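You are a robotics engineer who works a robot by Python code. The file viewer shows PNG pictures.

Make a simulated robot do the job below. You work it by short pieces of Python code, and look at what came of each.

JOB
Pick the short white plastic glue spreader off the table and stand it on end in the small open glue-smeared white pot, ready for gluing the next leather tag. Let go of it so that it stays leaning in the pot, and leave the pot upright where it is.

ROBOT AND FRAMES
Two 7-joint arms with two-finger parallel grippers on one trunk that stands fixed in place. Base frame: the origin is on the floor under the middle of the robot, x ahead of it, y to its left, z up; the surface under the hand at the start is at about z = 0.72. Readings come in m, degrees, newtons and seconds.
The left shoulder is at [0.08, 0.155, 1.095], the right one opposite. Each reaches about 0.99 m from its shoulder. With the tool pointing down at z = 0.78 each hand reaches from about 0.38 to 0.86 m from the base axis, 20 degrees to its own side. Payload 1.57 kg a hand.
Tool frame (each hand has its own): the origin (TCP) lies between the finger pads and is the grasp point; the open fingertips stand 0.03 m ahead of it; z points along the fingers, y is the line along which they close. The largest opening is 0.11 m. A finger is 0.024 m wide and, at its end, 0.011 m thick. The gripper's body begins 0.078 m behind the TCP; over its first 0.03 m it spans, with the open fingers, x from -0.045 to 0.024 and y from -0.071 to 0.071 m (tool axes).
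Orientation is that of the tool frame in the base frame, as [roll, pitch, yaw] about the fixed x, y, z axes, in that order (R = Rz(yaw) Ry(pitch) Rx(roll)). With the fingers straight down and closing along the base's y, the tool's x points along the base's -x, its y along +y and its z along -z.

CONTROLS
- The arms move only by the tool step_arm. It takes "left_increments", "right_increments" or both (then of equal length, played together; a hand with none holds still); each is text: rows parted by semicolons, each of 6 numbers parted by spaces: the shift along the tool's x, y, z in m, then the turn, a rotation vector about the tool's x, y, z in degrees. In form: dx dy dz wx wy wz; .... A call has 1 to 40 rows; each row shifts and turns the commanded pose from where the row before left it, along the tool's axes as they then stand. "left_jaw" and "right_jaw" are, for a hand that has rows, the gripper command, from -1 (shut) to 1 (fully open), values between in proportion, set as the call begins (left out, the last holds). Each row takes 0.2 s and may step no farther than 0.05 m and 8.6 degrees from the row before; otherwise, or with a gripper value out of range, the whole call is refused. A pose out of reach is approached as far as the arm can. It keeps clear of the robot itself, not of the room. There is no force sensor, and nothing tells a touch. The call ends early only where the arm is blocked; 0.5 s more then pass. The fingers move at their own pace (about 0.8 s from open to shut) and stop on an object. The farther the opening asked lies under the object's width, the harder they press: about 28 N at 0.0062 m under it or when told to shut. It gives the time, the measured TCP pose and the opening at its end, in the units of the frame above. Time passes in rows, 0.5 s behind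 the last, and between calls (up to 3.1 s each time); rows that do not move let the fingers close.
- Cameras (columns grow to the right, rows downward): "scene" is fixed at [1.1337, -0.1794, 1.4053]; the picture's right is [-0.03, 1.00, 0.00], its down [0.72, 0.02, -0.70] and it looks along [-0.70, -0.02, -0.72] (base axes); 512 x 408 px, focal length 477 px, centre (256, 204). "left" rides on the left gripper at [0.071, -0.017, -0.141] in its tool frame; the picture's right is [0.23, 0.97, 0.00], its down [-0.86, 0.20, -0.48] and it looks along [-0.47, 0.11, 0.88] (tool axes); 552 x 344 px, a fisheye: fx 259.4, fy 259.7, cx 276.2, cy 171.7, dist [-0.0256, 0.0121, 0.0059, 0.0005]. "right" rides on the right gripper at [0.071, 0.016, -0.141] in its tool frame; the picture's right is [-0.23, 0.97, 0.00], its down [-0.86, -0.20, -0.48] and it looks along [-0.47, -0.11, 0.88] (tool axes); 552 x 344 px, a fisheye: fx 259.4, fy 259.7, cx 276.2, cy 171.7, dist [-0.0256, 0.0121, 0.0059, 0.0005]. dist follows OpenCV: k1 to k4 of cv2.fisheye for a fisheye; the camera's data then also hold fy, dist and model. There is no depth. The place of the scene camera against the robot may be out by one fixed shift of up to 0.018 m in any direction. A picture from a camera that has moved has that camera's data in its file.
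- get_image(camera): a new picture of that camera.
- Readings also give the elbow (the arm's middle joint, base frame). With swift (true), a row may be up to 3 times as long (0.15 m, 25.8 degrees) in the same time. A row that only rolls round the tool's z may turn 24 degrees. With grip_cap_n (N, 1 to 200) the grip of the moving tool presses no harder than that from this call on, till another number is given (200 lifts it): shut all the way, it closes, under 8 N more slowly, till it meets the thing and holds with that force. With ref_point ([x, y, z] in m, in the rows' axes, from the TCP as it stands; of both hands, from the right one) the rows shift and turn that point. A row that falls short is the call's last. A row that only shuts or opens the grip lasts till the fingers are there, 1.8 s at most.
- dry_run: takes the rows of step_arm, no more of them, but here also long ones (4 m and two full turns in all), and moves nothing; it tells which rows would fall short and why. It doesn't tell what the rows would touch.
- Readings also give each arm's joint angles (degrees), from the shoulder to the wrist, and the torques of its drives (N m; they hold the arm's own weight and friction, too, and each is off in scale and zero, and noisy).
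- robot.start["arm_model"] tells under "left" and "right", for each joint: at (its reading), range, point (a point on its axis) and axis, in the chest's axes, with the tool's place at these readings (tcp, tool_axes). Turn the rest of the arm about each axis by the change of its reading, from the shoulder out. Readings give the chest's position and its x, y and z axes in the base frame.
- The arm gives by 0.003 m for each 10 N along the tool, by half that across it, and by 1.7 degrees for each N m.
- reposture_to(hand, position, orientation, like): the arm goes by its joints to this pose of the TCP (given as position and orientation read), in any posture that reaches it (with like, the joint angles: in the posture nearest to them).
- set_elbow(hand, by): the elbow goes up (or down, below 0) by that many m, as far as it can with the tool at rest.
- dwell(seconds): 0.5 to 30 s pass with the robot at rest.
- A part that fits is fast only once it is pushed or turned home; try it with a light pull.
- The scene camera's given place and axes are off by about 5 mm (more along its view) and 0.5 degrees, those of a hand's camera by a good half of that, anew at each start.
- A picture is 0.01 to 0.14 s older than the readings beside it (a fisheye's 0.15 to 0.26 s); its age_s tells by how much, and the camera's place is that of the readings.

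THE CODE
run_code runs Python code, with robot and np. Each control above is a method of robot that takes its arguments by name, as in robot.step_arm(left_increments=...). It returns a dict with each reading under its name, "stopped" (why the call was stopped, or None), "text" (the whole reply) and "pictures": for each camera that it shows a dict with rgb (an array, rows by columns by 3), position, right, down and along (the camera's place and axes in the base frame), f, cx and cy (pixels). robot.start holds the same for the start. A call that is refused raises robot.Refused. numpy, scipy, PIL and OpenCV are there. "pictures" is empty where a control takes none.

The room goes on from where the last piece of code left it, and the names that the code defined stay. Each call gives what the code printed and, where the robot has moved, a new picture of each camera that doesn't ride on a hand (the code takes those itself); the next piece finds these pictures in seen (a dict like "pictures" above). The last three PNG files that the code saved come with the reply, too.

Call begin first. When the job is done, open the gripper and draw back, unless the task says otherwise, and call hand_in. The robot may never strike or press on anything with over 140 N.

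Request:
begin()

```text
The code runs in /workdir/runs/start0.
time: 0.0
left_position: [0.5494, 0.0582, 1.0574]
left_orientation: [-179.9, 0.0, -180.0]
left_width: 0.11
left_joint angles: [-17.1, 21.8, -1.8, 102.9, -9.8, 58.3, 20.8]
left_joint torques: [-2.22, -11.44, 1.01, -10.71, 0.1, 0.09, 0.02]
left_elbow: [0.2529, 0.1597, 1.4497]
right_position: [0.5579, -0.474, 0.9883]
right_orientation: [-179.9, 0.1, -179.9]
right_width: 0.1102
right_joint angles: [31.2, 32.2, -1.1, 86.3, -8.4, 57.0, -27.8]
right_joint torques: [-2.19, -29.91, 1.66, -5.92, -0.29, 0.04, 0.01]
right_elbow: [0.2863, -0.3288, 1.3808]
chest position: [0.0778, 0.0039, 1.0989]
chest axes: [[1.0, 0.0, 0.0017], [0.0, 1.0, -0.004], [-0.0017, 0.004, 1.0]]
at 0 s; pictures: scene
```

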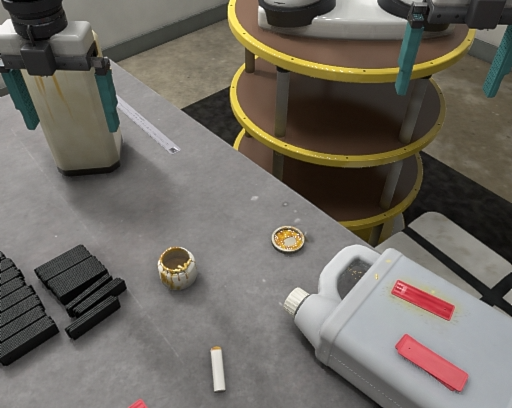

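```python
from PIL import Image
import cv2
print(robot.start.keys())
print(robot.start['arm_model'])
def save(p,name,s=2):
    im=Image.fromarray(p['rgb']); im=im.resize((im.width*s,im.height*s),Image.LANCZOS); im.save(name)
P={}
for c in ['scene','left','right']:
    r=robot.get_image(camera=c)
    P[c]=r['pictures'][c]
    print({k:v for k,v in P[c].items() if k!='rgb'})
    save(P[c],c+'.png',2)
```

```text
dict_keys(['stopped', 'text', 'time', 'left_position', 'left_orientation', 'left_width', 'left_joint angles', 'left_joint torques', 'left_elbow', 'right_position', 'right_orientation', 'right_width', 'right_joint angles', 'right_joint torques', 'right_elbow', 'chest position', 'chest axes', 'pictures', 'arm_model'])
{'left': {'at': [-17.13, 21.8, -1.82, 102.86, -9.78, 58.26, 20.8], 'range': [[-129.0, 129.0], [-84.0, 118.0], [-147.0, 147.0], [2.0, 147.0], [-164.0, 164.0], [-115.0, 115.0], [-172.0, 172.0]], 'point': [[0.0016, 0.1274, -0.1514], [0.0018, 0.1507, -0.0032], [0.0438, 0.1549, 0.1066], [0.1762, 0.1534, 0.3502], [0.2856, 0.119, 0.3234], [0.4733, 0.0484, 0.1981], [0.4732, 0.0489, 0.1281]], 'axis': [[0.0017, 0.1554, 0.9878], [0.2943, 0.944, -0.149], [-0.3565, -0.0362, -0.9336], [0.2661, 0.9539, -0.1386], [-0.7938, 0.2984, 0.53], [0.3551, 0.9348, 0.0056], [0.0023, -0.0069, 1.0]], 'slides': [False, False, False, False, False, False, False], 'tcp': [0.4728, 0.0501, -0.0449], 'tool_axes': [[-1.0, 0.0, 0.0023], [0.0001, 1.0, 0.0069], [-0.0023, 0.0069, -1.0]]}, 'right': {'at': [31.24, 32.24, -1.05, 86.27, -8.44, 57.0, -27.78], 'range': [[-129.0, 129.0], [-84.0, 118.0], [-147.0, 147.0], [2.0, 147.0], [-164.0, 164.0], [-115.0, 115.0], [-172.0, 172.0]], 'point': [[0.0016, -0.1348, -0.1525], [0.0018, -0.1593, -0.0045], [0.0557, -0.2077, 0.0883], [0.2087, -0.3344, 0.2816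], [0.3069, -0.3924, 0.2524], [0.4821, -0.484, 0.1225], [0.482, -0.4835, 0.0525]], 'axis': [[-0.0017, 0.1632, -0.9866], [0.5188, 0.8436, 0.1387], [0.4574, -0.411, 0.7886], [0.532, 0.8371, 0.1276], [0.7408, -0.3871, -0.549], [0.466, 0.8847, 0.005], [-0.0023, 0.0069, -1.0]], 'slides': [False, False, False, False, False, False, False], 'tcp': [0.4816, -0.4823, -0.1205], 'tool_axes': [[-1.0, 0.0, 0.0023], [0.0, 1.0, 0.0069], [-0.0023, 0.0069, -1.0]]}}
{'position': array([ 1.1337, -0.1794,  1.4053]), 'right': array([-0.0288,  0.9996,  0.    ]), 'down': array([ 0.7183,  0.0207, -0.6954]), 'along': array([-0.6951, -0.0201, -0.7186]), 'f': 477.1, 'cx': 256.0, 'cy': 204.0, 'age_s': 0.115}
{'position': array([0.4782, 0.0416, 1.198 ]), 'right': array([-0.228 ,  0.9737, -0.0012]), 'down': array([0.8542, 0.2006, 0.4796]), 'along': array([ 0.4673,  0.1082, -0.8775]), 'f': 259.4, 'cx': 276.2, 'cy': 171.7, 'fy': 259.7, 'dist': array([-0.0256,  0.0121,  0.0059,  0.0005]), 'model': 'fisheye', 'age_s': 0.187}
{'position': array([ 0.4867, -0.458 ,  1.1288]), 'right': array([ 2.270e-01,  9.738e-01, -5.000e-04]), 'down': array([ 0.8551, -0.1991,  0.4787]), 'along': array([ 0.4661, -0.109 , -0.878 ]), 'f': 259.4, 'cx': 276.2, 'cy': 171.7, 'fy': 259.7, 'dist': array([-0.0256,  0.0121,  0.0059,  0.0005]), 'model': 'fisheye', 'age_s': 0.223}
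at 0 s; pictures: scene.png, left.png, right.png
```

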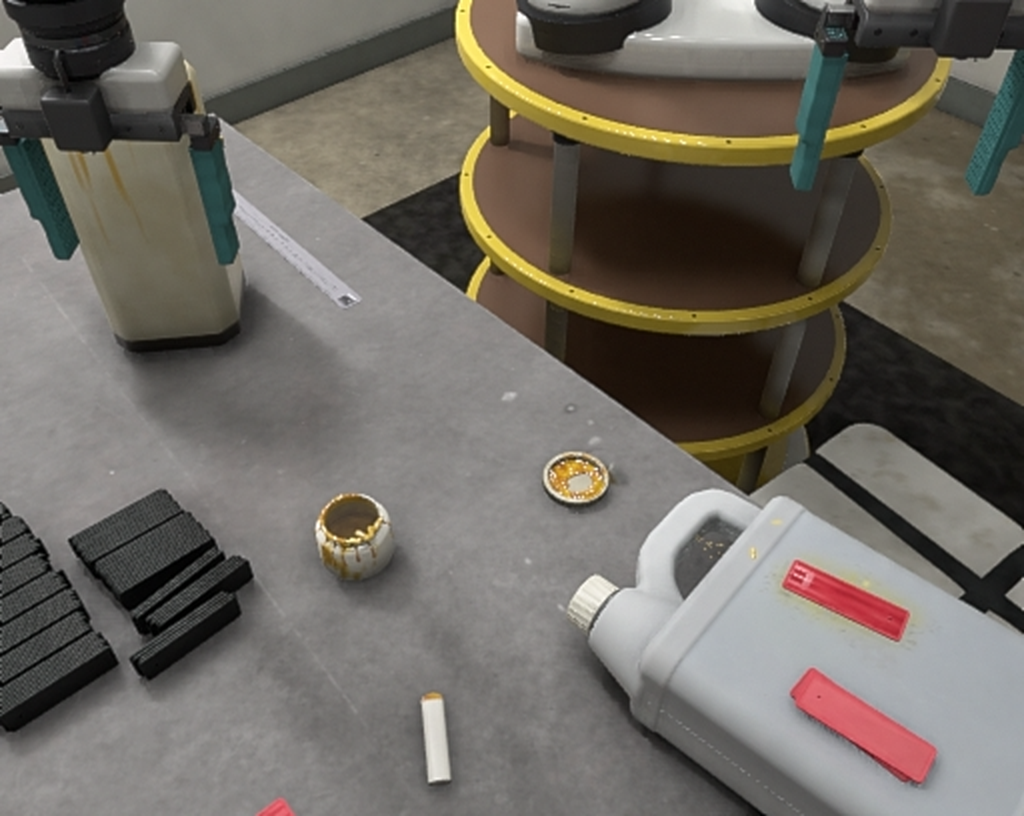

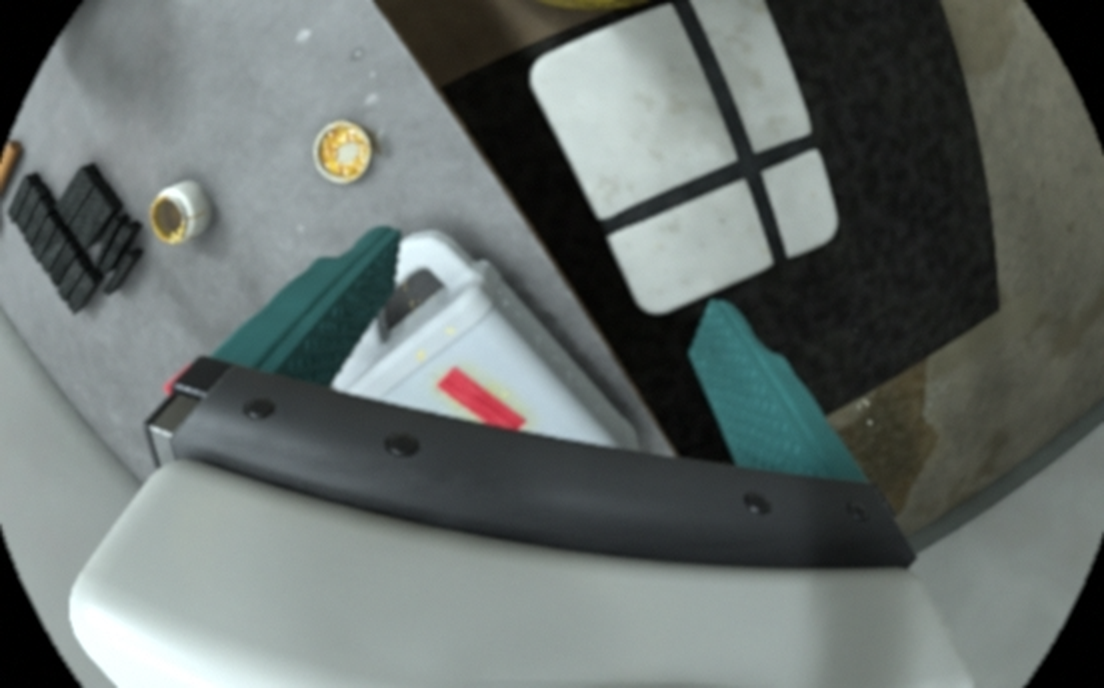

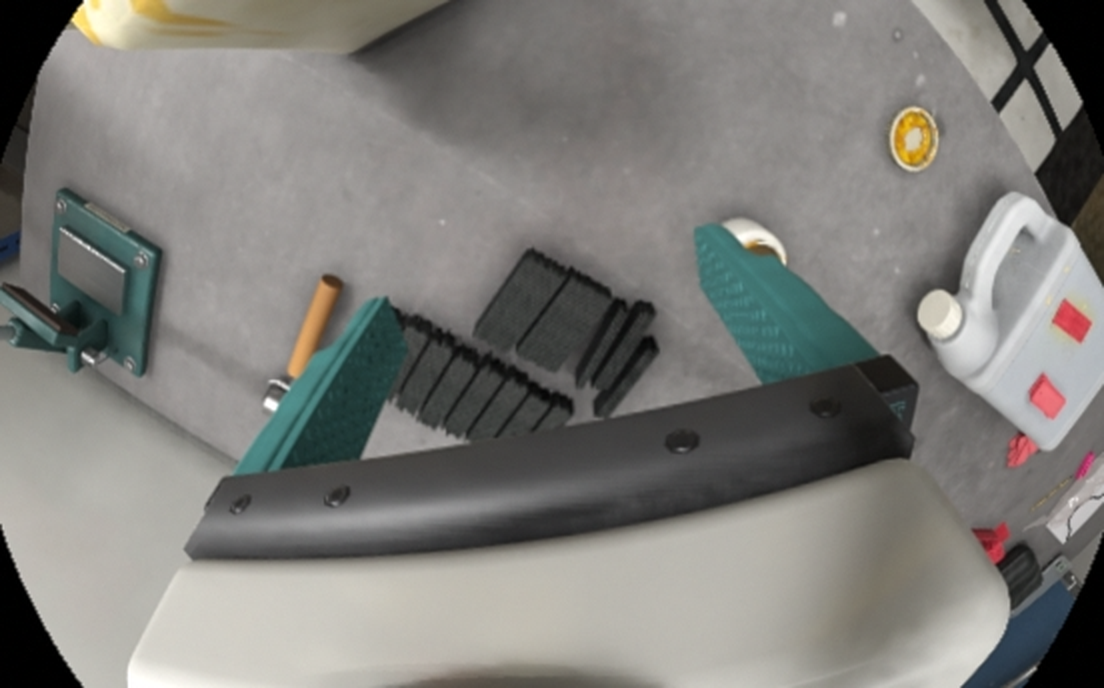

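```python
from scipy.spatial.transform import Rotation as Rot
def ray(p,u,v):
    if p.get('model')=='fisheye':
        K=np.array([[p['f'],0,p['cx']],[0,p['fy'],p['cy']],[0,0,1]])
        xd=(u-p['cx'])/p['f']; yd=(v-p['cy'])/p['fy']
        td=np.hypot(xd,yd); t=td; k=p['dist']
        for _ in range(20):
            f=t*(1+k[0]*t**2+k[1]*t**4+k[2]*t**6+k[3]*t**8)-td
            df=1+3*k[0]*t**2+5*k[1]*t**4+7*k[2]*t**6+9*k[3]*t**8
            t-=f/df
        s=np.sin(t)/max(td,1e-9)
        d=np.array([xd*s,yd*s,np.cos(t)])
    else:
        d=np.array([(u-p['cx'])/p['f'],(v-p['cy'])/p['f'],1.])
    w=d[0]*np.array(p['right'])+d[1]*np.array(p['down'])+d[2]*np.array(p['along'])
    return np.array(p['position']),w/np.linalg.norm(w)
def onz(p,u,v,z):
    o,d=ray(p,u,v); return o+d*(z-o[2])/d[2]
def proj(p,X):
    X=np.array(X,float)-np.array(p['position'])
    c=np.array([X@p['right'],X@p['down'],X@p['along']])
    if p.get('model')=='fisheye':
        r=np.hypot(c[0],c[1]); t=np.arctan2(r,c[2]); k=p['dist']
        td=t*(1+k[0]*t**2+k[1]*t**4+k[2]*t**6+k[3]*t**8)
        return np.array([p['cx']+p['f']*td*c[0]/r,p['cy']+p['fy']*td*c[1]/r])
    return np.array([p['cx']+p['f']*c[0]/c[2],p['cy']+p['f']*c[1]/c[2]])
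def tri(obs):
    A=np.zeros((3,3));b=np.zeros(3)
    for p,u,v in obs:
        o,d=ray(p,u,v);M=np.eye(3)-np.outer(d,d);A+=M;b+=M@o
    X=np.linalg.solve(A,b)
    return X,[np.round(proj(p,X)-[u,v],1) for p,u,v in obs]
def crop(p,box,name,s=6,marks=None,grid=10):
    from PIL import ImageDraw
    x0,y0,x1,y1=box
    im=Image.fromarray(p['rgb']).crop(box); im=im.resize((im.width*s,im.height*s),Image.BICUBIC)
    dr=ImageDraw.Draw(im)
    if grid:
        for x in range((x0//grid+1)*grid,x1,grid):
            X=(x-x0+.5)*s; dr.line([X,0,X,6],fill=(255,255,0)); dr.text((X+2,6),str(x),fill=(255,255,0))
        for y in range((y0//grid+1)*grid,y1,grid):
            Y=(y-y0+.5)*s; dr.line([0,Y,6,Y],fill=(255,255,0)); dr.text((8,Y-5),str(y),fill=(255,255,0))
    for m in (marks or []):
        X=(m[0]-x0+.5)*s;Y=(m[1]-y0+.5)*s
        dr.ellipse([X-2,Y-2,X+2,Y+2],outline=(255,0,0))
    im.save(name)
np.set_printoptions(precision=4,suppress=True)
S=P['scene']
print('lid',tri([(S,288,239),(P['left'],171.5,76),(P['right'],457,69.5)]))
print('pot top',tri([(S,175.5,258.5),(P['left'],84.5,109.5)]))
for nm,(u,v) in dict(s1=(215.5,347),s2=(219.5,391),pot=(178,275),lid=(288,239)).items():
    print(nm,onz(S,u,v,0.725))
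crop(S,(140,230,260,408),'a.png',6)
```

```text
lid (array([ 0.5706, -0.1397,  0.7285]), [array([-1.6,  1.4]), array([ 0.2, -1.3]), array([1.8, 0.4])])
pot top (array([ 0.6528, -0.3256,  0.7724]), [array([0.8, 0.7]), array([-0.8, -0.3])])
s1 [ 0.7834 -0.2519  0.725 ]
s2 [ 0.8514 -0.2401  0.725 ]
pot [ 0.6508 -0.3287  0.725 ]
lid [ 0.5641 -0.1366  0.725 ]
at 0 s; pictures: a.png
```

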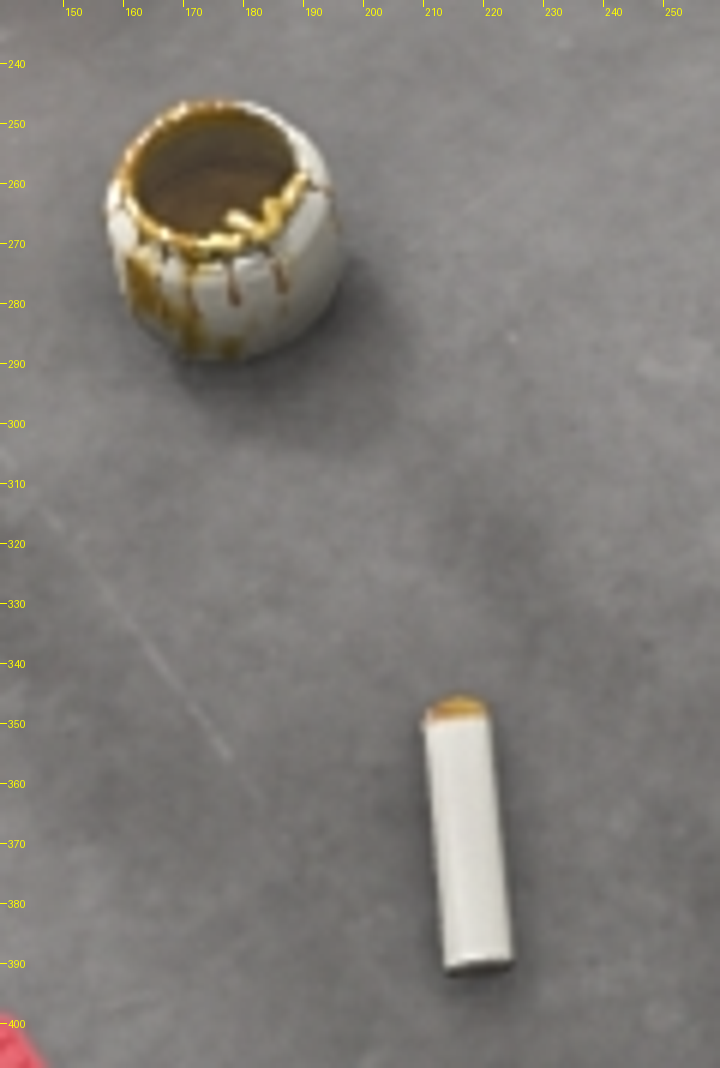

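```python
ST={'last':robot.start}
def pose(h='right'):
    r=ST['last']; return np.array(r[h+'_position'],float),Rot.from_euler('xyz',r[h+'_orientation'],degrees=True)
def rows_to(p0,R0,p1,R1,step=0.03,astep=6):
    dR=(R0.inv()*R1).as_rotvec(); n=int(max(1,np.ceil(np.linalg.norm(p1-p0)/step),np.ceil(np.degrees(np.linalg.norm(dR))/astep)))
    rows=[];R=R0
    for i in range(n):
        d=R.inv().apply((p1-p0)/n); rows.append(list(d)+list(np.degrees(dR/n))); R=R*Rot.from_rotvec(dR/n)
    return rows
def txt(rows): return '; '.join(' '.join('%.5f'%x for x in r) for r in rows)
def show(r,h='right'):
    print('t',r['time'],'pos',r[h+'_position'],'ori',r[h+'_orientation'],'w',r[h+'_width'],'q',r[h+'_joint angles'],'elbow',r[h+'_elbow'],'stop',r['stopped'])
def move(p1,R1=None,h='right',step=0.03,astep=6,jaw=None,**kw):
    p0,R0=pose(h); R1=R0 if R1 is None else R1
    rows=rows_to(p0,R0,np.array(p1,float),R1,step,astep)
    for i in range(0,len(rows),40):
        a={h+'_increments':txt(rows[i:i+40])}
        if jaw is not None: a[h+'_jaw']=jaw
        r=robot.step_arm(**a,**kw); ST['last']=r
        if r['stopped']: break
    show(r,h); return r
def dry(ws,h='right'):
    p0,R0=pose(h); rows=[]
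    for p1,R1 in ws:
        rows+=rows_to(p0,R0,np.array(p1,float),R1,0.15,25); p0,R0=np.array(p1,float),R1
    r=robot.dry_run(**{h+'_increments':txt(rows)}); print(r['text']); return r
Rdown=Rot.from_matrix(np.array([[-1,0,0],[0,1,0],[0,0,-1.]]).T)
def ori(yaw=0,tilt=0):
    # tilt>0: fingers point forward (away from the robot at yaw 0)
    return Rot.from_euler('z',yaw,degrees=True)*Rot.from_euler('y',-tilt,degrees=True)*Rdown
def img(c='right'):
    return robot.get_image(camera=c)['pictures'][c]
print(ori(0,20).as_matrix())
for uv in [(60,173),(118,170),(122,140)]: print(onz(S,*uv,0.725))
move([0.62,-0.33,0.96],ori(0,0))
move([0.62,-0.31,0.88],ori(0,0))
A1=img(); save(A1,'a.png',2)
```

```text
[[-0.9397  0.      0.342 ]
 [ 0.      1.      0.    ]
 [-0.342   0.     -0.9397]]
[ 0.3963 -0.6159  0.725 ]
[ 0.3833 -0.4953  0.725 ]
[ 0.2815 -0.5097  0.725 ]
t 2.3 pos [0.6223, -0.3304, 0.957] ori [-179.9, 0.1, -179.9] w 0.1102 q [16.1, 35.8, -0.7, 89.4, -10.4, 52.6, -10.6] elbow [0.3285, -0.2722, 1.3773] stop None
t 3.4 pos [0.6174, -0.3091, 0.8804] ori [179.6, 0.0, -179.9] w 0.1102 q [15.2, 41.7, -1.3, 93.5, -11.0, 43.1, -8.2] elbow [0.3613, -0.2717, 1.3477] stop None
at 3 s; pictures: scene, a.png
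```

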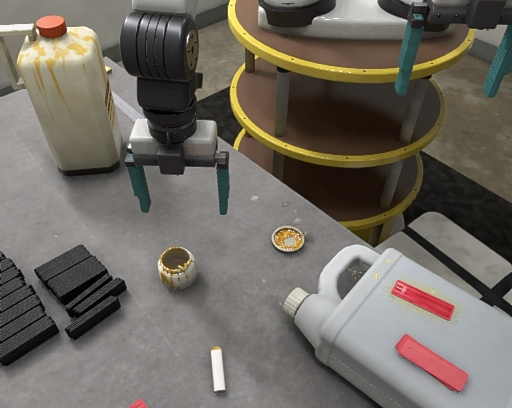

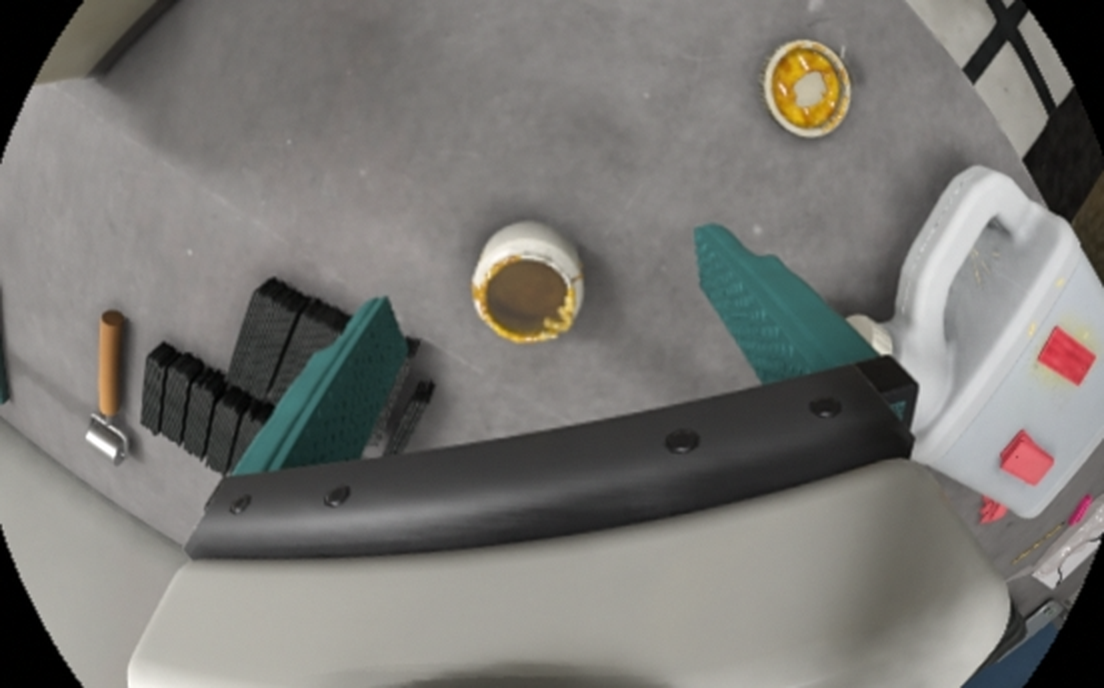

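```python
r=robot.dwell(seconds=0.5); ST['last']=r; show(r)
A1=img()
crop(A1,(225,100,305,185),'a.png',10)
move([0.69,-0.30,0.85],ori(0,0))
r=robot.dwell(seconds=0.5); ST['last']=r; show(r)
A2=img(); save(A2,'b.png',2)
move([0.78,-0.255,0.83],ori(0,10))
r=robot.dwell(seconds=0.5); ST['last']=r; show(r)
A3=img(); save(A3,'c.png',2)
```

```text
t 3.9 pos [0.6174, -0.3089, 0.8807] ori [179.6, 0.0, -179.9] w 0.1102 q [15.2, 41.7, -1.2, 93.5, -10.9, 43.0, -8.2] elbow [0.3613, -0.2717, 1.3477] stop None
t 4.9 pos [0.6929, -0.3027, 0.8505] ori [-179.9, -0.1, 179.9] w 0.1102 q [13.2, 53.2, -1.1, 75.4, -10.5, 49.8, -7.1] elbow [0.4069, -0.2647, 1.2851] stop None
t 5.4 pos [0.693, -0.3028, 0.8506] ori [-179.8, 0.0, -180.0] w 0.1102 q [13.2, 53.2, -1.1, 75.5, -10.5, 49.6, -7.1] elbow [0.4069, -0.2647, 1.2851] stop None
t 6.7 pos [0.7813, -0.2565, 0.8291] ori [180.0, 9.6, 179.7] w 0.1102 q [9.2, 61.6, -0.3, 63.4, -9.8, 44.5, -3.6] elbow [0.4373, -0.2344, 1.2372] stop None
t 7.2 pos [0.7812, -0.2565, 0.8291] ori [180.0, 9.6, 179.8] w 0.1102 q [9.2, 61.5, -0.3, 63.5, -9.8, 44.4, -3.6] elbow [0.4387, -0.2363, 1.2365] stop None
at 7 s; pictures: scene, a.png, b.png, c.png
```

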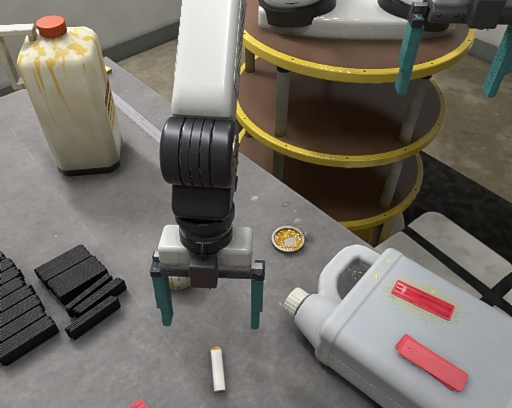

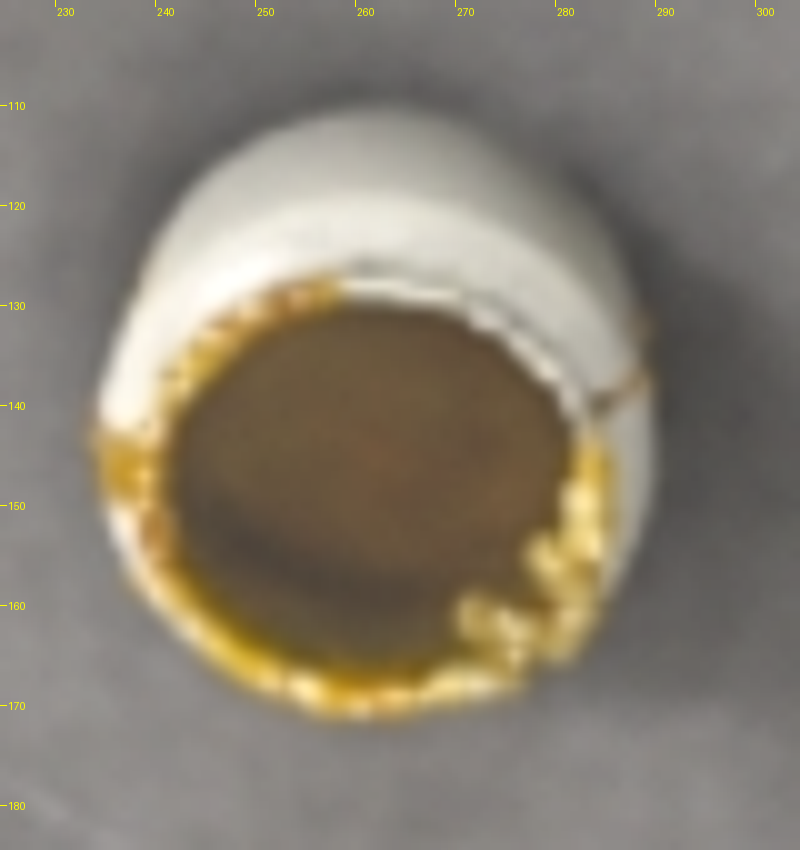

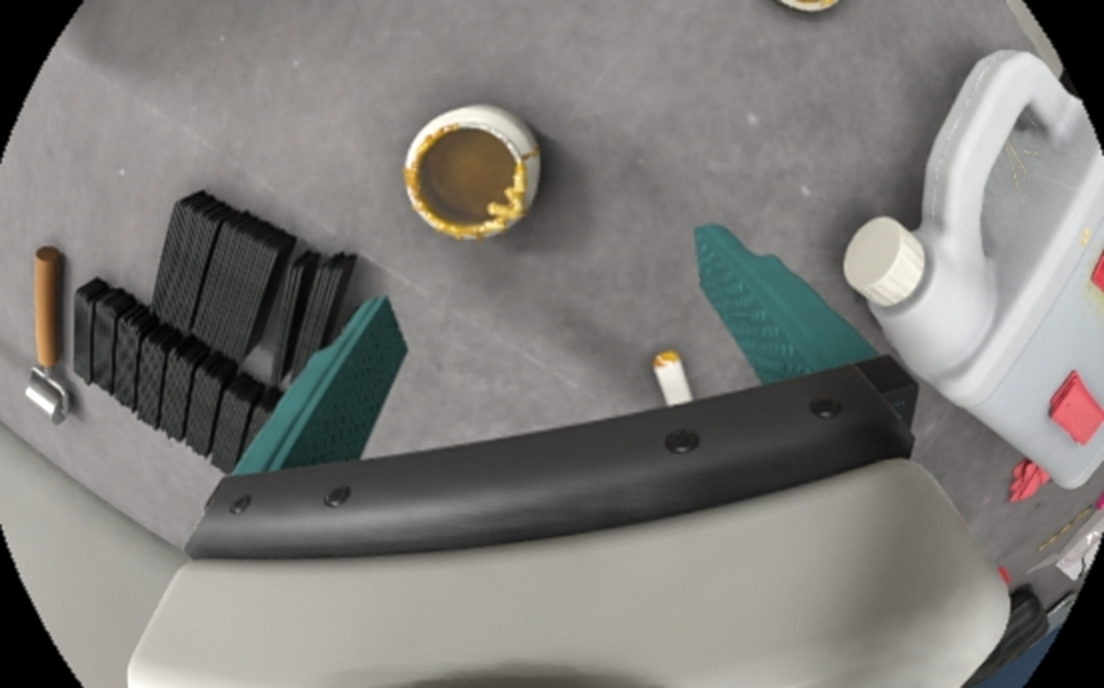

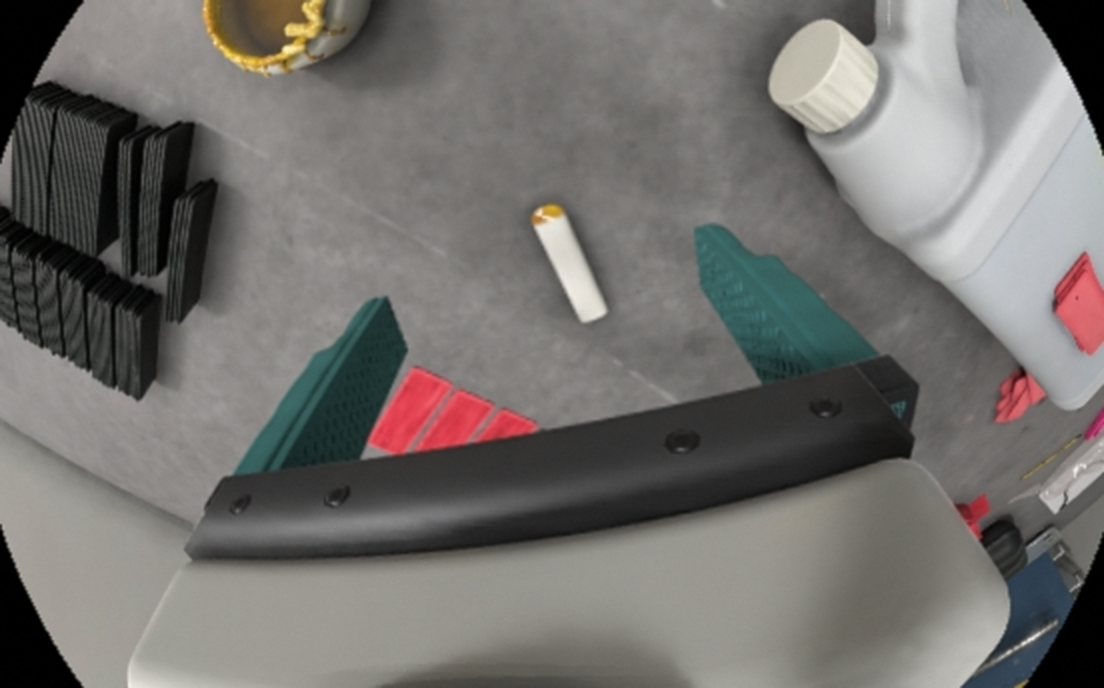

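```python
move([0.78,-0.32,0.82],ori(15,12))
r=robot.dwell(seconds=0.5); ST['last']=r
A4=img()
crop(A3,(250,90,320,175),'a.png',10)
u=proj(A4,[0.817,-0.246,0.725]).astype(int);print(u)
crop(A4,(u[0]-45,u[1]-50,u[0]+45,u[1]+45),'b.png',10)
crop(A2,(195,45,280,130),'c.png',10)
```

```text
t 8.3 pos [0.7791, -0.3164, 0.8205] ori [-179.8, 12.3, -164.8] w 0.1102 q [19.2, 62.3, 6.9, 61.9, -11.9, 43.3, -25.0] elbow [0.4264, -0.292, 1.2207] stop None
[339 136]
at 9 s; pictures: scene, a.png, b.png, c.png
```

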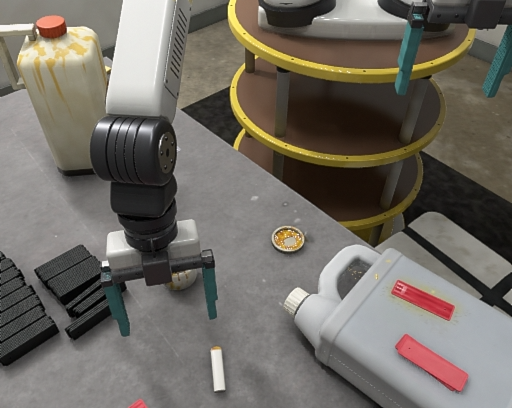

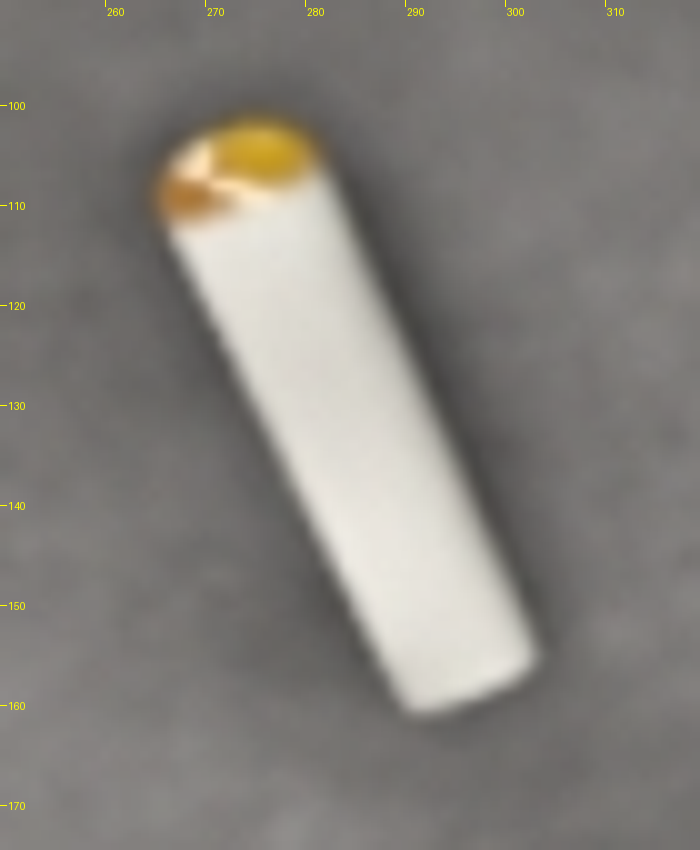

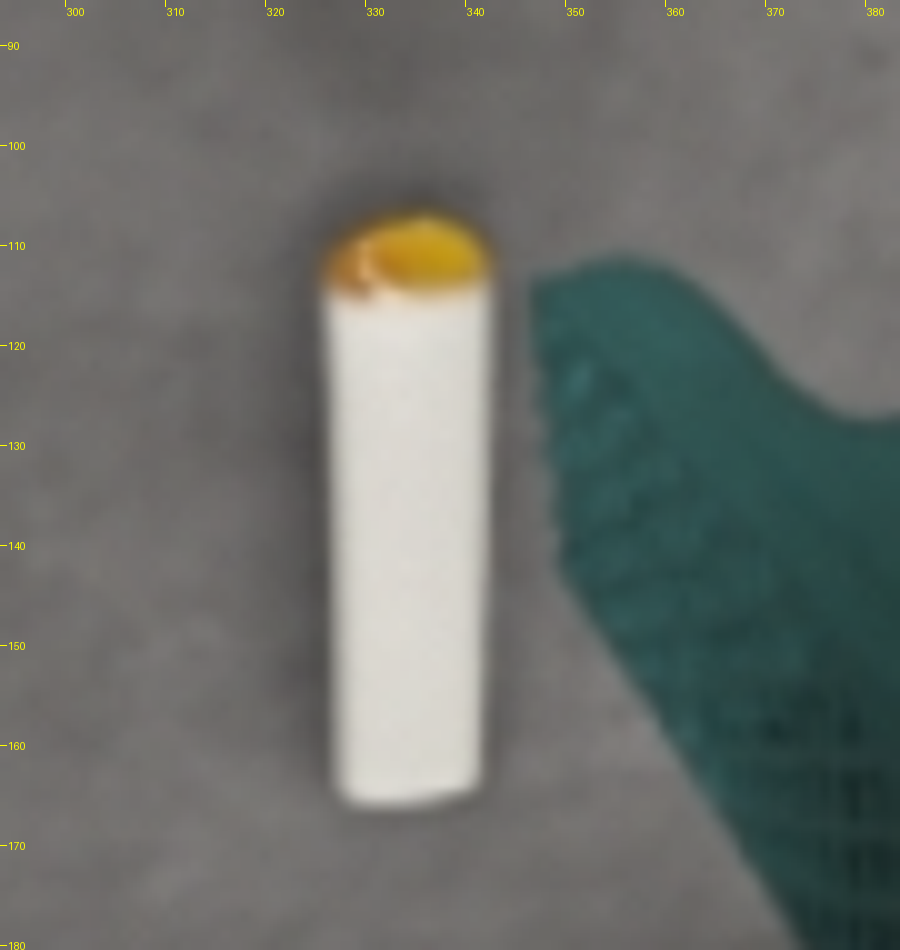

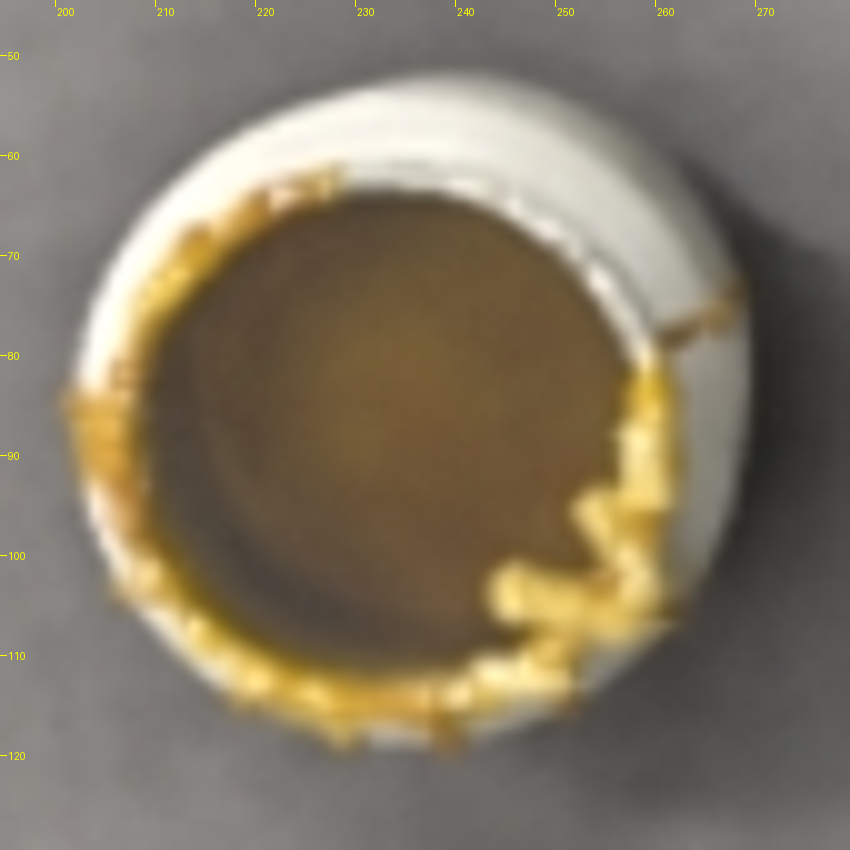

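```python
print('tip',tri([(A3,273,105.5),(A4,334.2,111),(A2,333,178.5)]))
print('tip+S',tri([(A3,273,105.5),(A4,334.2,111),(A2,333,178.5),(S,215.7,347.5)]))
print('endL',tri([(A3,290,160.5),(A4,327.3,165)]))
print('endR',tri([(A3,303.5,155.5),(A4,341.5,163.8)]))
print('endL',tri([(A3,290,160.5),(A4,327.3,165),(S,213.5,390.5)]))
print('endR',tri([(A3,303.5,155.5),(A4,341.5,163.8),(S,225,389.5)]))
print('rim c',tri([(A1,261.3,148.3),(A2,233,88)]))
print('rim c',tri([(A1,261.3,148.3),(A2,233,88),(S,175,258.3)]))
print('blob',tri([(A1,272,161),(A2,246,103.5)]))
print('drip',tri([(A1,284.5,140),(A2,261.5,78.5)]))
# specks
def peak(p,u,v,w=3):
    g=p['rgb'].astype(float).mean(2); u=int(round(u));v=int(round(v))
    a=g[v-w:v+w+1,u-w:u+w+1]; a=np.clip(a-np.median(a)-0.3*(a.max()-np.median(a)),0,None)
    yy,xx=np.mgrid[v-w:v+w+1,u-w:u+w+1]; return (a*xx).sum()/a.sum(),(a*yy).sum()/a.sum()
R0=P['right']
print('speck1',tri([(A1,*peak(A1,144,70.5)),(A2,*peak(A2,60.5,86)),(R0,*peak(R0,220.5,110.5))]))
print('speck2',tri([(A1,*peak(A1,378,115)),(A2,*peak(A2,375.5,59)),(R0,*peak(R0,437.5,116))]))
print('speck3',tri([(A1,*peak(A1,181,86)),(A2,*peak(A2,148,31))]))
for p,pts in [(A1,[(241,148),(261,130),(282,148),(261,166.5)]),(A2,[(209,88),(233,63.5),(257,86),(233,112)])]:
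    print([onz(p,u,v,0.768) for u,v in pts])
print([onz(A2,u,v,0.758) for u,v in [(202,85),(269.5,83)]])
```

```text
tip (array([ 0.7865, -0.2562,  0.726 ]), [array([0.5, 0.5]), array([ 0.7, -0.2]), array([-0.9, -0.1])])
tip+S (array([ 0.7859, -0.255 ,  0.7266]), [array([ 1.6, -0.1]), array([ 2.2, -0.4]), array([ 0.1, -0.4]), array([-2.5,  0.5])])
endL (array([ 0.8531, -0.2537,  0.7266]), [array([-0.,  0.]), array([ 0., -0.])])
endR (array([ 0.8494, -0.2383,  0.7285]), [array([0. , 0.3]), array([ 0.1, -0.3])])
endL (array([ 0.8524, -0.252 ,  0.7271]), [array([ 1.4, -0.6]), array([ 1.7, -0.2]), array([-2.5,  0.4])])
endR (array([ 0.8504, -0.236 ,  0.7267]), [array([ 2. , -0.3]), array([ 1.4, -0.6]), array([-2.7,  0.5])])
rim c (array([ 0.6508, -0.332 ,  0.7704]), [array([ 0.4, -0.2]), array([-0.5,  0.3])])
rim c (array([ 0.6503, -0.3306,  0.7717]), [array([ 1.5, -0.4]), array([ 0.7, -0.4]), array([-1.4, -0.1])])
blob (array([ 0.6666, -0.3242,  0.7733]), [array([ 0.4, -0.2]), array([-0.5,  0.2])])
drip (array([ 0.6495, -0.3066,  0.7648]), [array([ 0.3, -0.1]), array([-0.4,  0.2])])
speck1 (array([ 0.5577, -0.5283,  0.7279]), [array([-35.3,  37.6]), array([ 13.4, -21.7]), array([ 22.2, -13.7])])
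speck2 (array([ 0.6568, -0.1856,  0.7184]), [array([-0.2, -0.9]), array([-0.2,  0.5]), array([0.3, 0.3])])
speck3 (array([ 0.5661, -0.4146,  0.7262]), [array([ 0.2, -0.1]), array([-0.3,  0.2])])
[array([ 0.6464, -0.354 ,  0.768 ]), array([ 0.6318, -0.328 ,  0.768 ]), array([ 0.6567, -0.3113,  0.768 ]), array([ 0.673 , -0.3387,  0.768 ])]
[array([ 0.6451, -0.3529,  0.768 ]), array([ 0.63  , -0.3263,  0.768 ]), array([ 0.6546, -0.3113,  0.768 ]), array([ 0.6722, -0.3381,  0.768 ])]
[array([ 0.6414, -0.3615,  0.758 ]), array([ 0.6561, -0.3008,  0.758 ])]
at 9 s; pictures: none, as the robot has not moved
```

```python
p,R=pose()
for X in [(0.012,0.055,0.03),(-0.012,0.055,0.03),(0.012,-0.055,0.03),(-0.012,-0.055,0.03)]:
    print(X,proj(A4,p+R.apply(X)))
crop(A4,(170,100,380,200),'a.png',5,marks=[proj(A4,p+R.apply(X)) for X in [(0.012,0.055,0.03),(-0.012,0.055,0.03),(0.012,-0.055,0.03),(-0.012,-0.055,0.03)]])
C=np.array([0.651,-0.332])
def cyl(p,u,v,r,C=C):
    o,d=ray(p,u,v); a=d[:2]@d[:2]; b=2*d[:2]@(o[:2]-C); c=(o[:2]-C)@(o[:2]-C)-r*r
    t=(-b+np.sqrt(b*b-4*a*c))/(2*a); return o+t*d
for r_ in (0.022,0.025,0.028):
    print(r_,cyl(A1,255,155,r_),cyl(A2,222,98,r_),cyl(S,177,257,r_,np.array([0.649,-0.326])))
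def enh(p,box,name,s=10):
    q=dict(p); a=p['rgb'].astype(float); q['rgb']=np.clip((a-40)*2.6,0,255).astype(np.uint8); crop(q,box,name,s)
enh(A2,(195,45,280,130),'b.png'); enh(A1,(225,100,305,185),'c.png')
dry([([0.81,-0.252,0.80],ori(9,12)),([0.812,-0.252,0.752],ori(9,12))])
```

```text
(0.012, 0.055, 0.03) [349.5475 117.3178]
(-0.012, 0.055, 0.03) [353.164  147.8686]
(0.012, -0.055, 0.03) [201.0579 149.627 ]
(-0.012, -0.055, 0.03) [211.5509 177.087 ]
0.022 [ 0.6681 -0.3458  0.7445] [ 0.6616 -0.3513  0.7403] [ 0.6277 -0.3313  0.7457]
0.025 [ 0.6709 -0.3471  0.7379] [ 0.6631 -0.3539  0.7305] [ 0.6248 -0.3322  0.7419]
0.028 [ 0.6738 -0.3483  0.7313] [ 0.6647 -0.3564  0.7207] [ 0.6219 -0.3331  0.7382]
every row is in reach
at 9 s; pictures: scene, a.png, b.png, c.png
```

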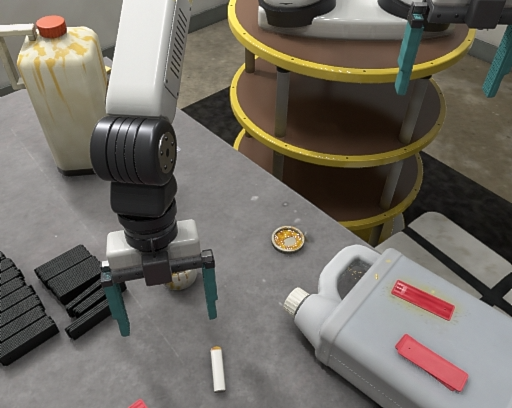

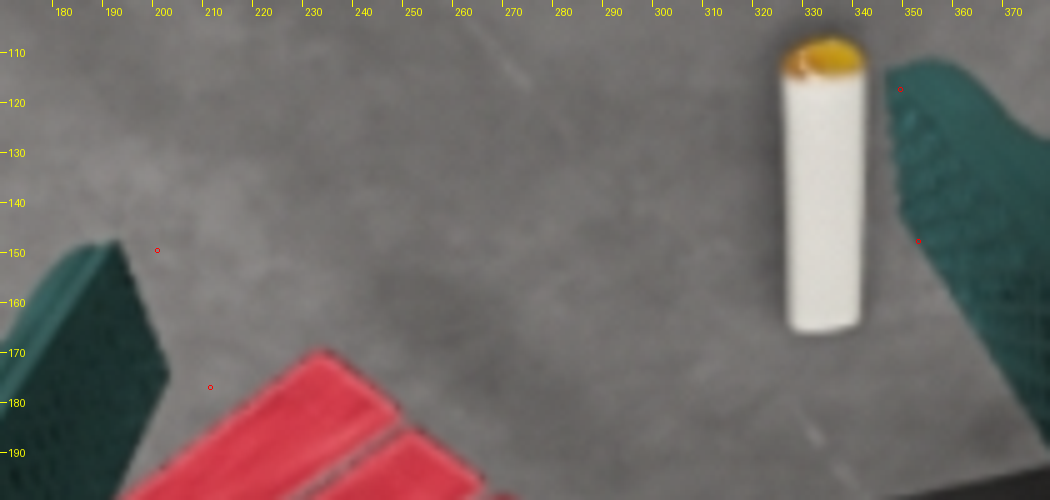

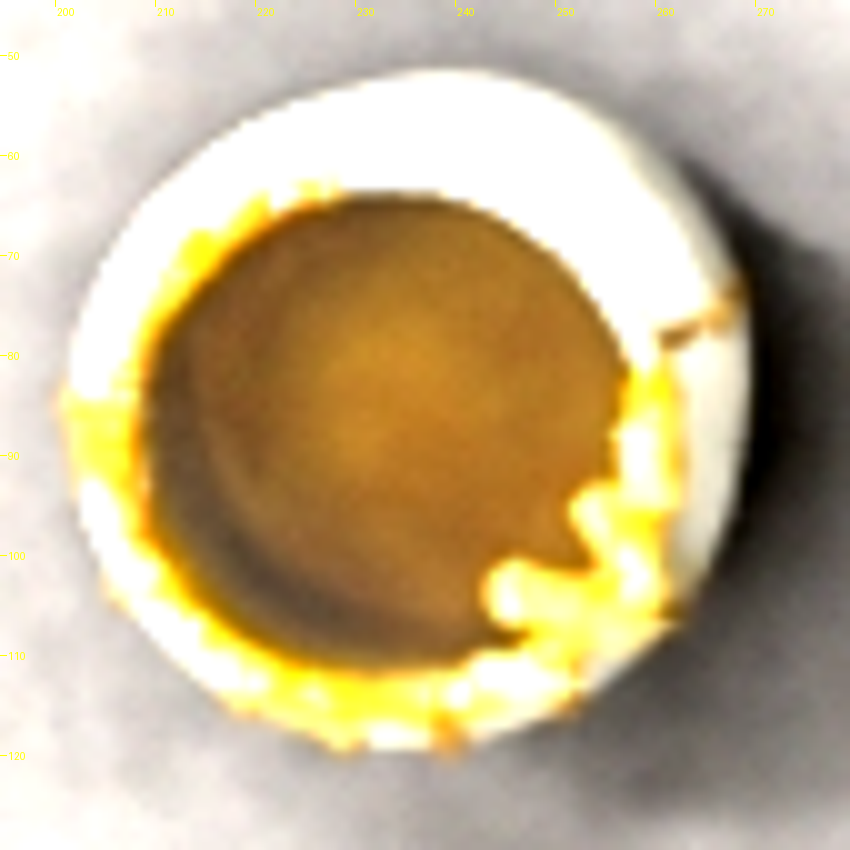

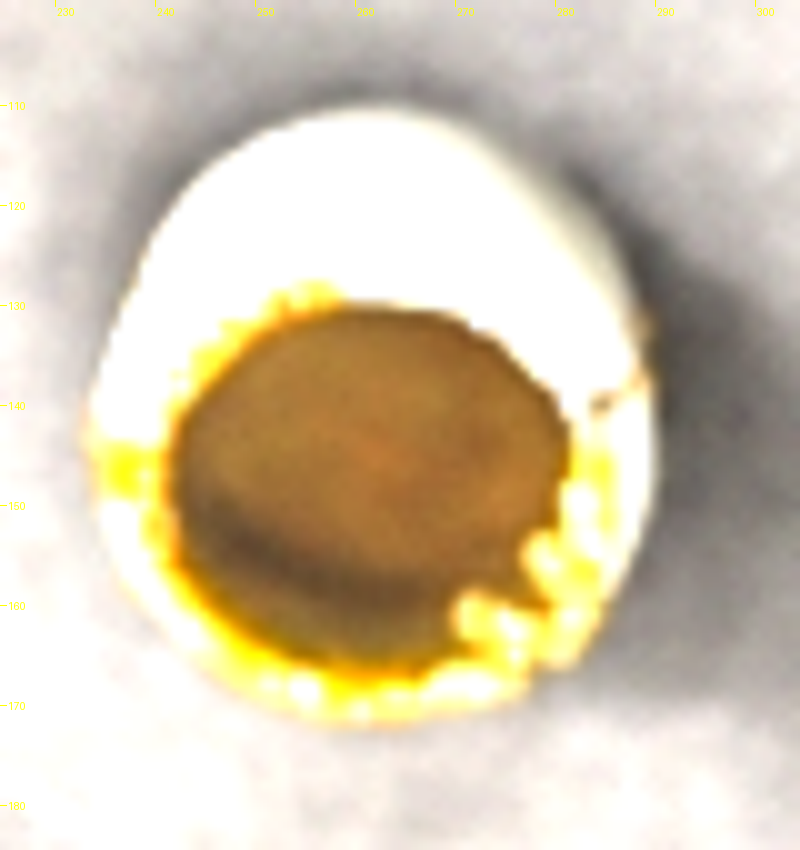

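```python
move([0.80,-0.251,0.80],ori(9,12),jaw=-0.27)
r=robot.dwell(seconds=0.5); ST['last']=r; show(r)
A5=img(); T5=pose(); w5=r['right_width']
p,R=T5
mk=[proj(A5,p+R.apply((a,b*w5/2,0.03))) for a in(.012,-.012) for b in (1,-1)]
print(mk)
crop(A5,(220,80,340,190),'a.png',8,marks=mk)
```

```text
t 10.0 pos [0.7994, -0.2506, 0.8008] ori [-179.8, 12.0, -170.6] w 0.0398 q [11.2, 66.2, 2.9, 58.9, -11.2, 42.6, -13.0] elbow [0.4486, -0.245, 1.2057] stop None
t 10.5 pos [0.7995, -0.2504, 0.8009] ori [-179.8, 12.0, -170.6] w 0.0398 q [11.2, 66.1, 2.9, 58.9, -11.2, 42.6, -13.1] elbow [0.4486, -0.245, 1.2057] stop None
[array([302.8179, 124.9913]), array([247.2823, 137.246 ]), array([309.0023, 155.6524]), array([256.141 , 166.7042])]
at 11 s; pictures: scene, a.png
```

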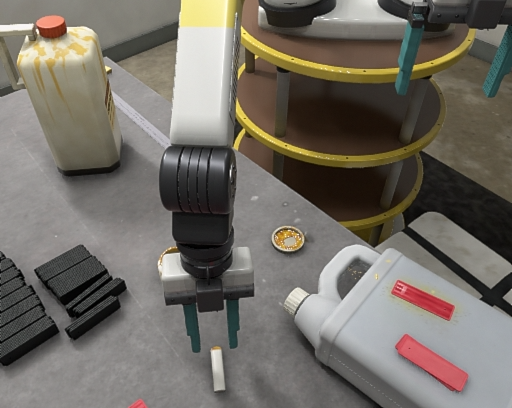

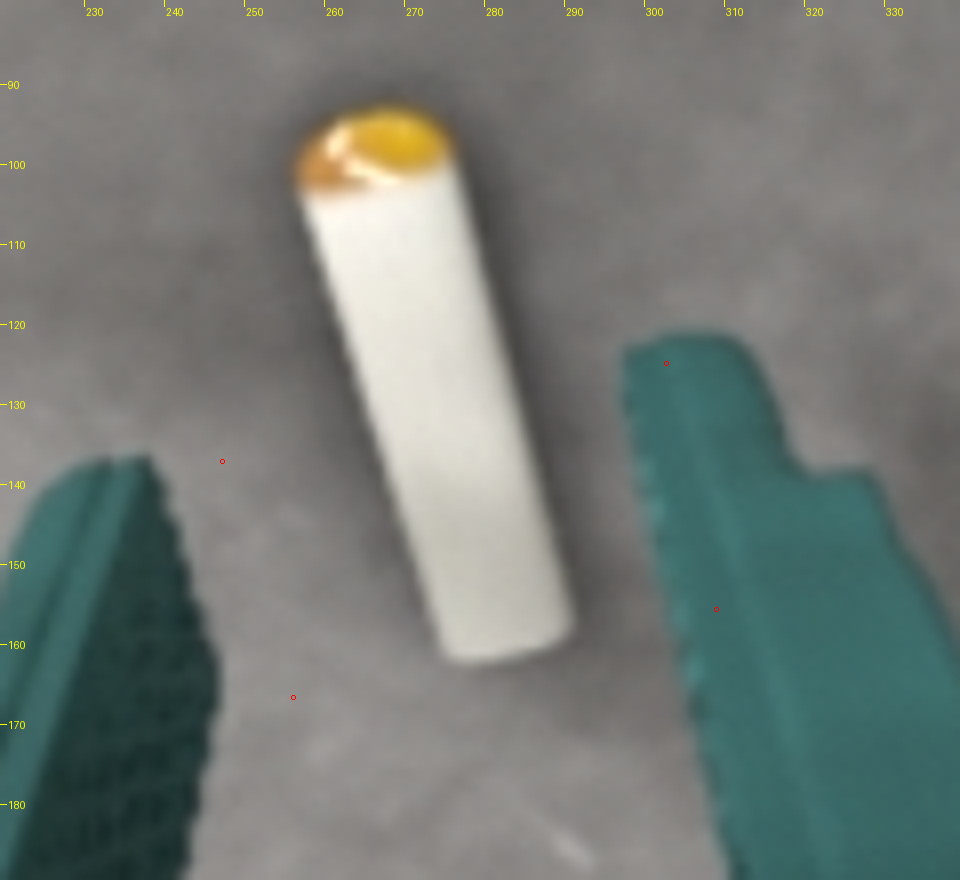

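```python
from scipy.optimize import least_squares
def corr(p,x):
    q=dict(p); M=np.array([p['right'],p['down'],p['along']]).T
    q['position']=np.array(p['position'])+M@x[:3]
    M2=M@Rot.from_rotvec(x[3:6]).as_matrix()
    q['right'],q['down'],q['along']=M2.T; return q
# camera in the tool frame
p,R=T5
CT=dict(A5); CT['position']=R.inv().apply(A5['position']-p)
for k in ('right','down','along'): CT[k]=R.inv().apply(A5[k])
print(CT['position'],CT['right'],CT['down'],CT['along'])
fing=[((1,1,.1102),(346.7,114)),((-1,1,.1102),(349.5,142.5)),((1,-1,.1102),(193.3,147.5)),((-1,-1,.1102),(203.5,174.5)),
      ((1,1,w5),(297.3,123.3)),((1,-1,w5),(238.3,136.5)),((-1,-1,w5),(247,163.5))]
pts={'tip':[(A3,273,105.5),(A4,334.2,111),(A2,333,178.5),(A5,266.3,97.8),(S,215.7,347.5)],
'endL':[(A3,290,160.5),(A4,327.3,165),(A5,275,161.8),(S,213.5,390.5)],
'endR':[(A3,303.5,155.5),(A4,341.5,163.8),(A5,291,158.3),(S,225,389.5)],
'rim':[(A1,261.3,148.3),(A2,233,88),(S,175,258.3)],
'blob':[(A1,272,161),(A2,246,103.5),(S,178.5,265.5)],
'lid':[(R0,457,69.5),(A1,403.5,44),(S,288,239)],
'sp2':[(A1,*peak(A1,378,115)),(A2,*peak(A2,375.5,59)),(R0,*peak(R0,437.5,116))],
'sp3':[(A1,*peak(A1,181,86)),(A2,*peak(A2,148,31))]}
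names=list(pts)
def res(x):
    c=x[:6]; s=x[6:12]; hw,tz,g=x[12:15]; out=[]
    q=corr(CT,c)
    for (a,b,w),uv in fing: out+=list((proj(q,[a*hw,b*(w/2+g),tz])-uv)/0.7)
    for i,n in enumerate(names):
        X=x[15+3*i:18+3*i]
        for p_,u,v in pts[n]: out+=list((proj(corr(p_,s if p_ is S else c),X)-[u,v])/0.7)
    out+=list(c[:3]/0.003)+list(c[3:]/0.006)+list(s[:3]/0.01)+list(s[3:]/0.009)+[(hw-.012)/.001,(tz-.03)/.001,g/.001]
    return np.array(out)
x0=np.r_[np.zeros(12),.012,.03,0,np.concatenate([tri(pts[n])[0] for n in names])]
sol=least_squares(res,x0,x_scale=0.001); x=sol.x
print('cam',x[:3],np.degrees(x[3:6]),'scene',x[6:9],np.degrees(x[9:12]),'fing',x[12:15],'rms',np.sqrt(np.mean(sol.fun**2)))
for i,n in enumerate(names): print(n,x[15+3*i:18+3*i])
CC=x[:6].copy(); SC=x[6:12].copy()
```

```text
[ 0.0704  0.0152 -0.1404] [-0.229   0.9734  0.0027] [-0.8558 -0.2001 -0.477 ] [-0.4638 -0.1115  0.8788]
cam [0.004  0.001  0.0017] [-0.1078  0.3989  0.2158] scene [-0.0005  0.0026  0.006 ] [-0.1537  0.0445  0.1438] fing [0.0112 0.03   0.001 ] rms 0.49564664703418804
tip [ 0.7887 -0.2509  0.7277]
endL [ 0.8547 -0.2481  0.7288]
endR [ 0.8525 -0.2324  0.7286]
rim [ 0.654  -0.3266  0.7703]
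blob [ 0.6699 -0.3188  0.7725]
lid [ 0.5745 -0.1373  0.7297]
sp2 [ 0.6592 -0.1819  0.7241]
sp3 [ 0.5698 -0.4088  0.7246]
at 11 s; pictures: none, as the robot has not moved
```

```python
Sc=corr(S,SC)
for uv in [(115,62),(180,108),(235,150),(290,190),(350,232)]: print('edge',onz(Sc,*uv,0.723))
print('bottle top',tri([(Sc,50,20),(Sc,50,20.01)]) if 0 else onz(Sc,50,25,0.97))
dry([([0.81,-0.247,0.756],ori(9,8)),([0.81,-0.247,0.84],ori(9,8)),([0.535,-0.26,0.84],ori(-90,8)),([0.535,-0.26,0.756],ori(-90,8)),([0.535,-0.3,0.82],ori(-90,-45)),([0.535,-0.31,0.755],ori(-90,-45)),([0.535,-0.31,0.86],ori(-90,-45)),([0.654,-0.33,0.88],ori(-90,25)),([0.654,-0.33,0.81],ori(-90,25))])
def imgc(c='right'):
    p=img(c); return corr(p,CC if c=='right' else SC)
def fine(p1,R1,n=2,tol=0.0008,**kw):
    move(p1,R1,**kw)
    for i in range(n):
        p,R=pose()
        if np.linalg.norm(p-p1)<tol and np.degrees((R.inv()*R1).magnitude())<0.6: break
        move(p1,R1,**kw)
Rg=ori(9.3,8)
tipc=np.array([0.819,-0.2457,0.7262])
pg=tipc-Rg.apply([0,0,0.03]); print(pg)
fine(pg+[0,0,0.012],Rg,step=0.015)
B1=imgc(); 
crop(B1,(210,60,350,200),'a.png',7,marks=[proj(B1,x[15+3*i:18+3*i]) for i in range(3)])
```

```text
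edge [-0.0528 -0.6013  0.723 ]
edge [ 0.1605 -0.3921  0.723 ]
edge [ 0.3166 -0.2488  0.723 ]
edge [ 0.4398 -0.1303  0.723 ]
edge [ 0.5487 -0.0212  0.723 ]
bottle top [ 0.2428 -0.6072  0.97  ]
every row is in reach
[ 0.8149 -0.2464  0.7559]
t 11.5 pos [0.8157, -0.247, 0.7677] ori [179.9, 7.9, -171.2] w 0.0398 q [10.3, 75.7, 2.7, 43.3, -10.9, 52.5, -13.4] elbow [0.466, -0.2347, 1.1462] stop None
t 11.9 pos [0.8143, -0.2472, 0.767] ori [-180.0, 8.0, -170.6] w 0.0398 q [10.3, 75.7, 2.7, 43.6, -11.0, 52.2, -13.8] elbow [0.466, -0.2347, 1.1462] stop None
t 12.2 pos [0.8143, -0.2472, 0.7671] ori [-180.0, 8.0, -170.6] w 0.0398 q [10.3, 75.6, 2.7, 43.6, -11.0, 52.2, -13.8] elbow [0.466, -0.2347, 1.1462] stop None
at 12 s; pictures: scene, a.png
```

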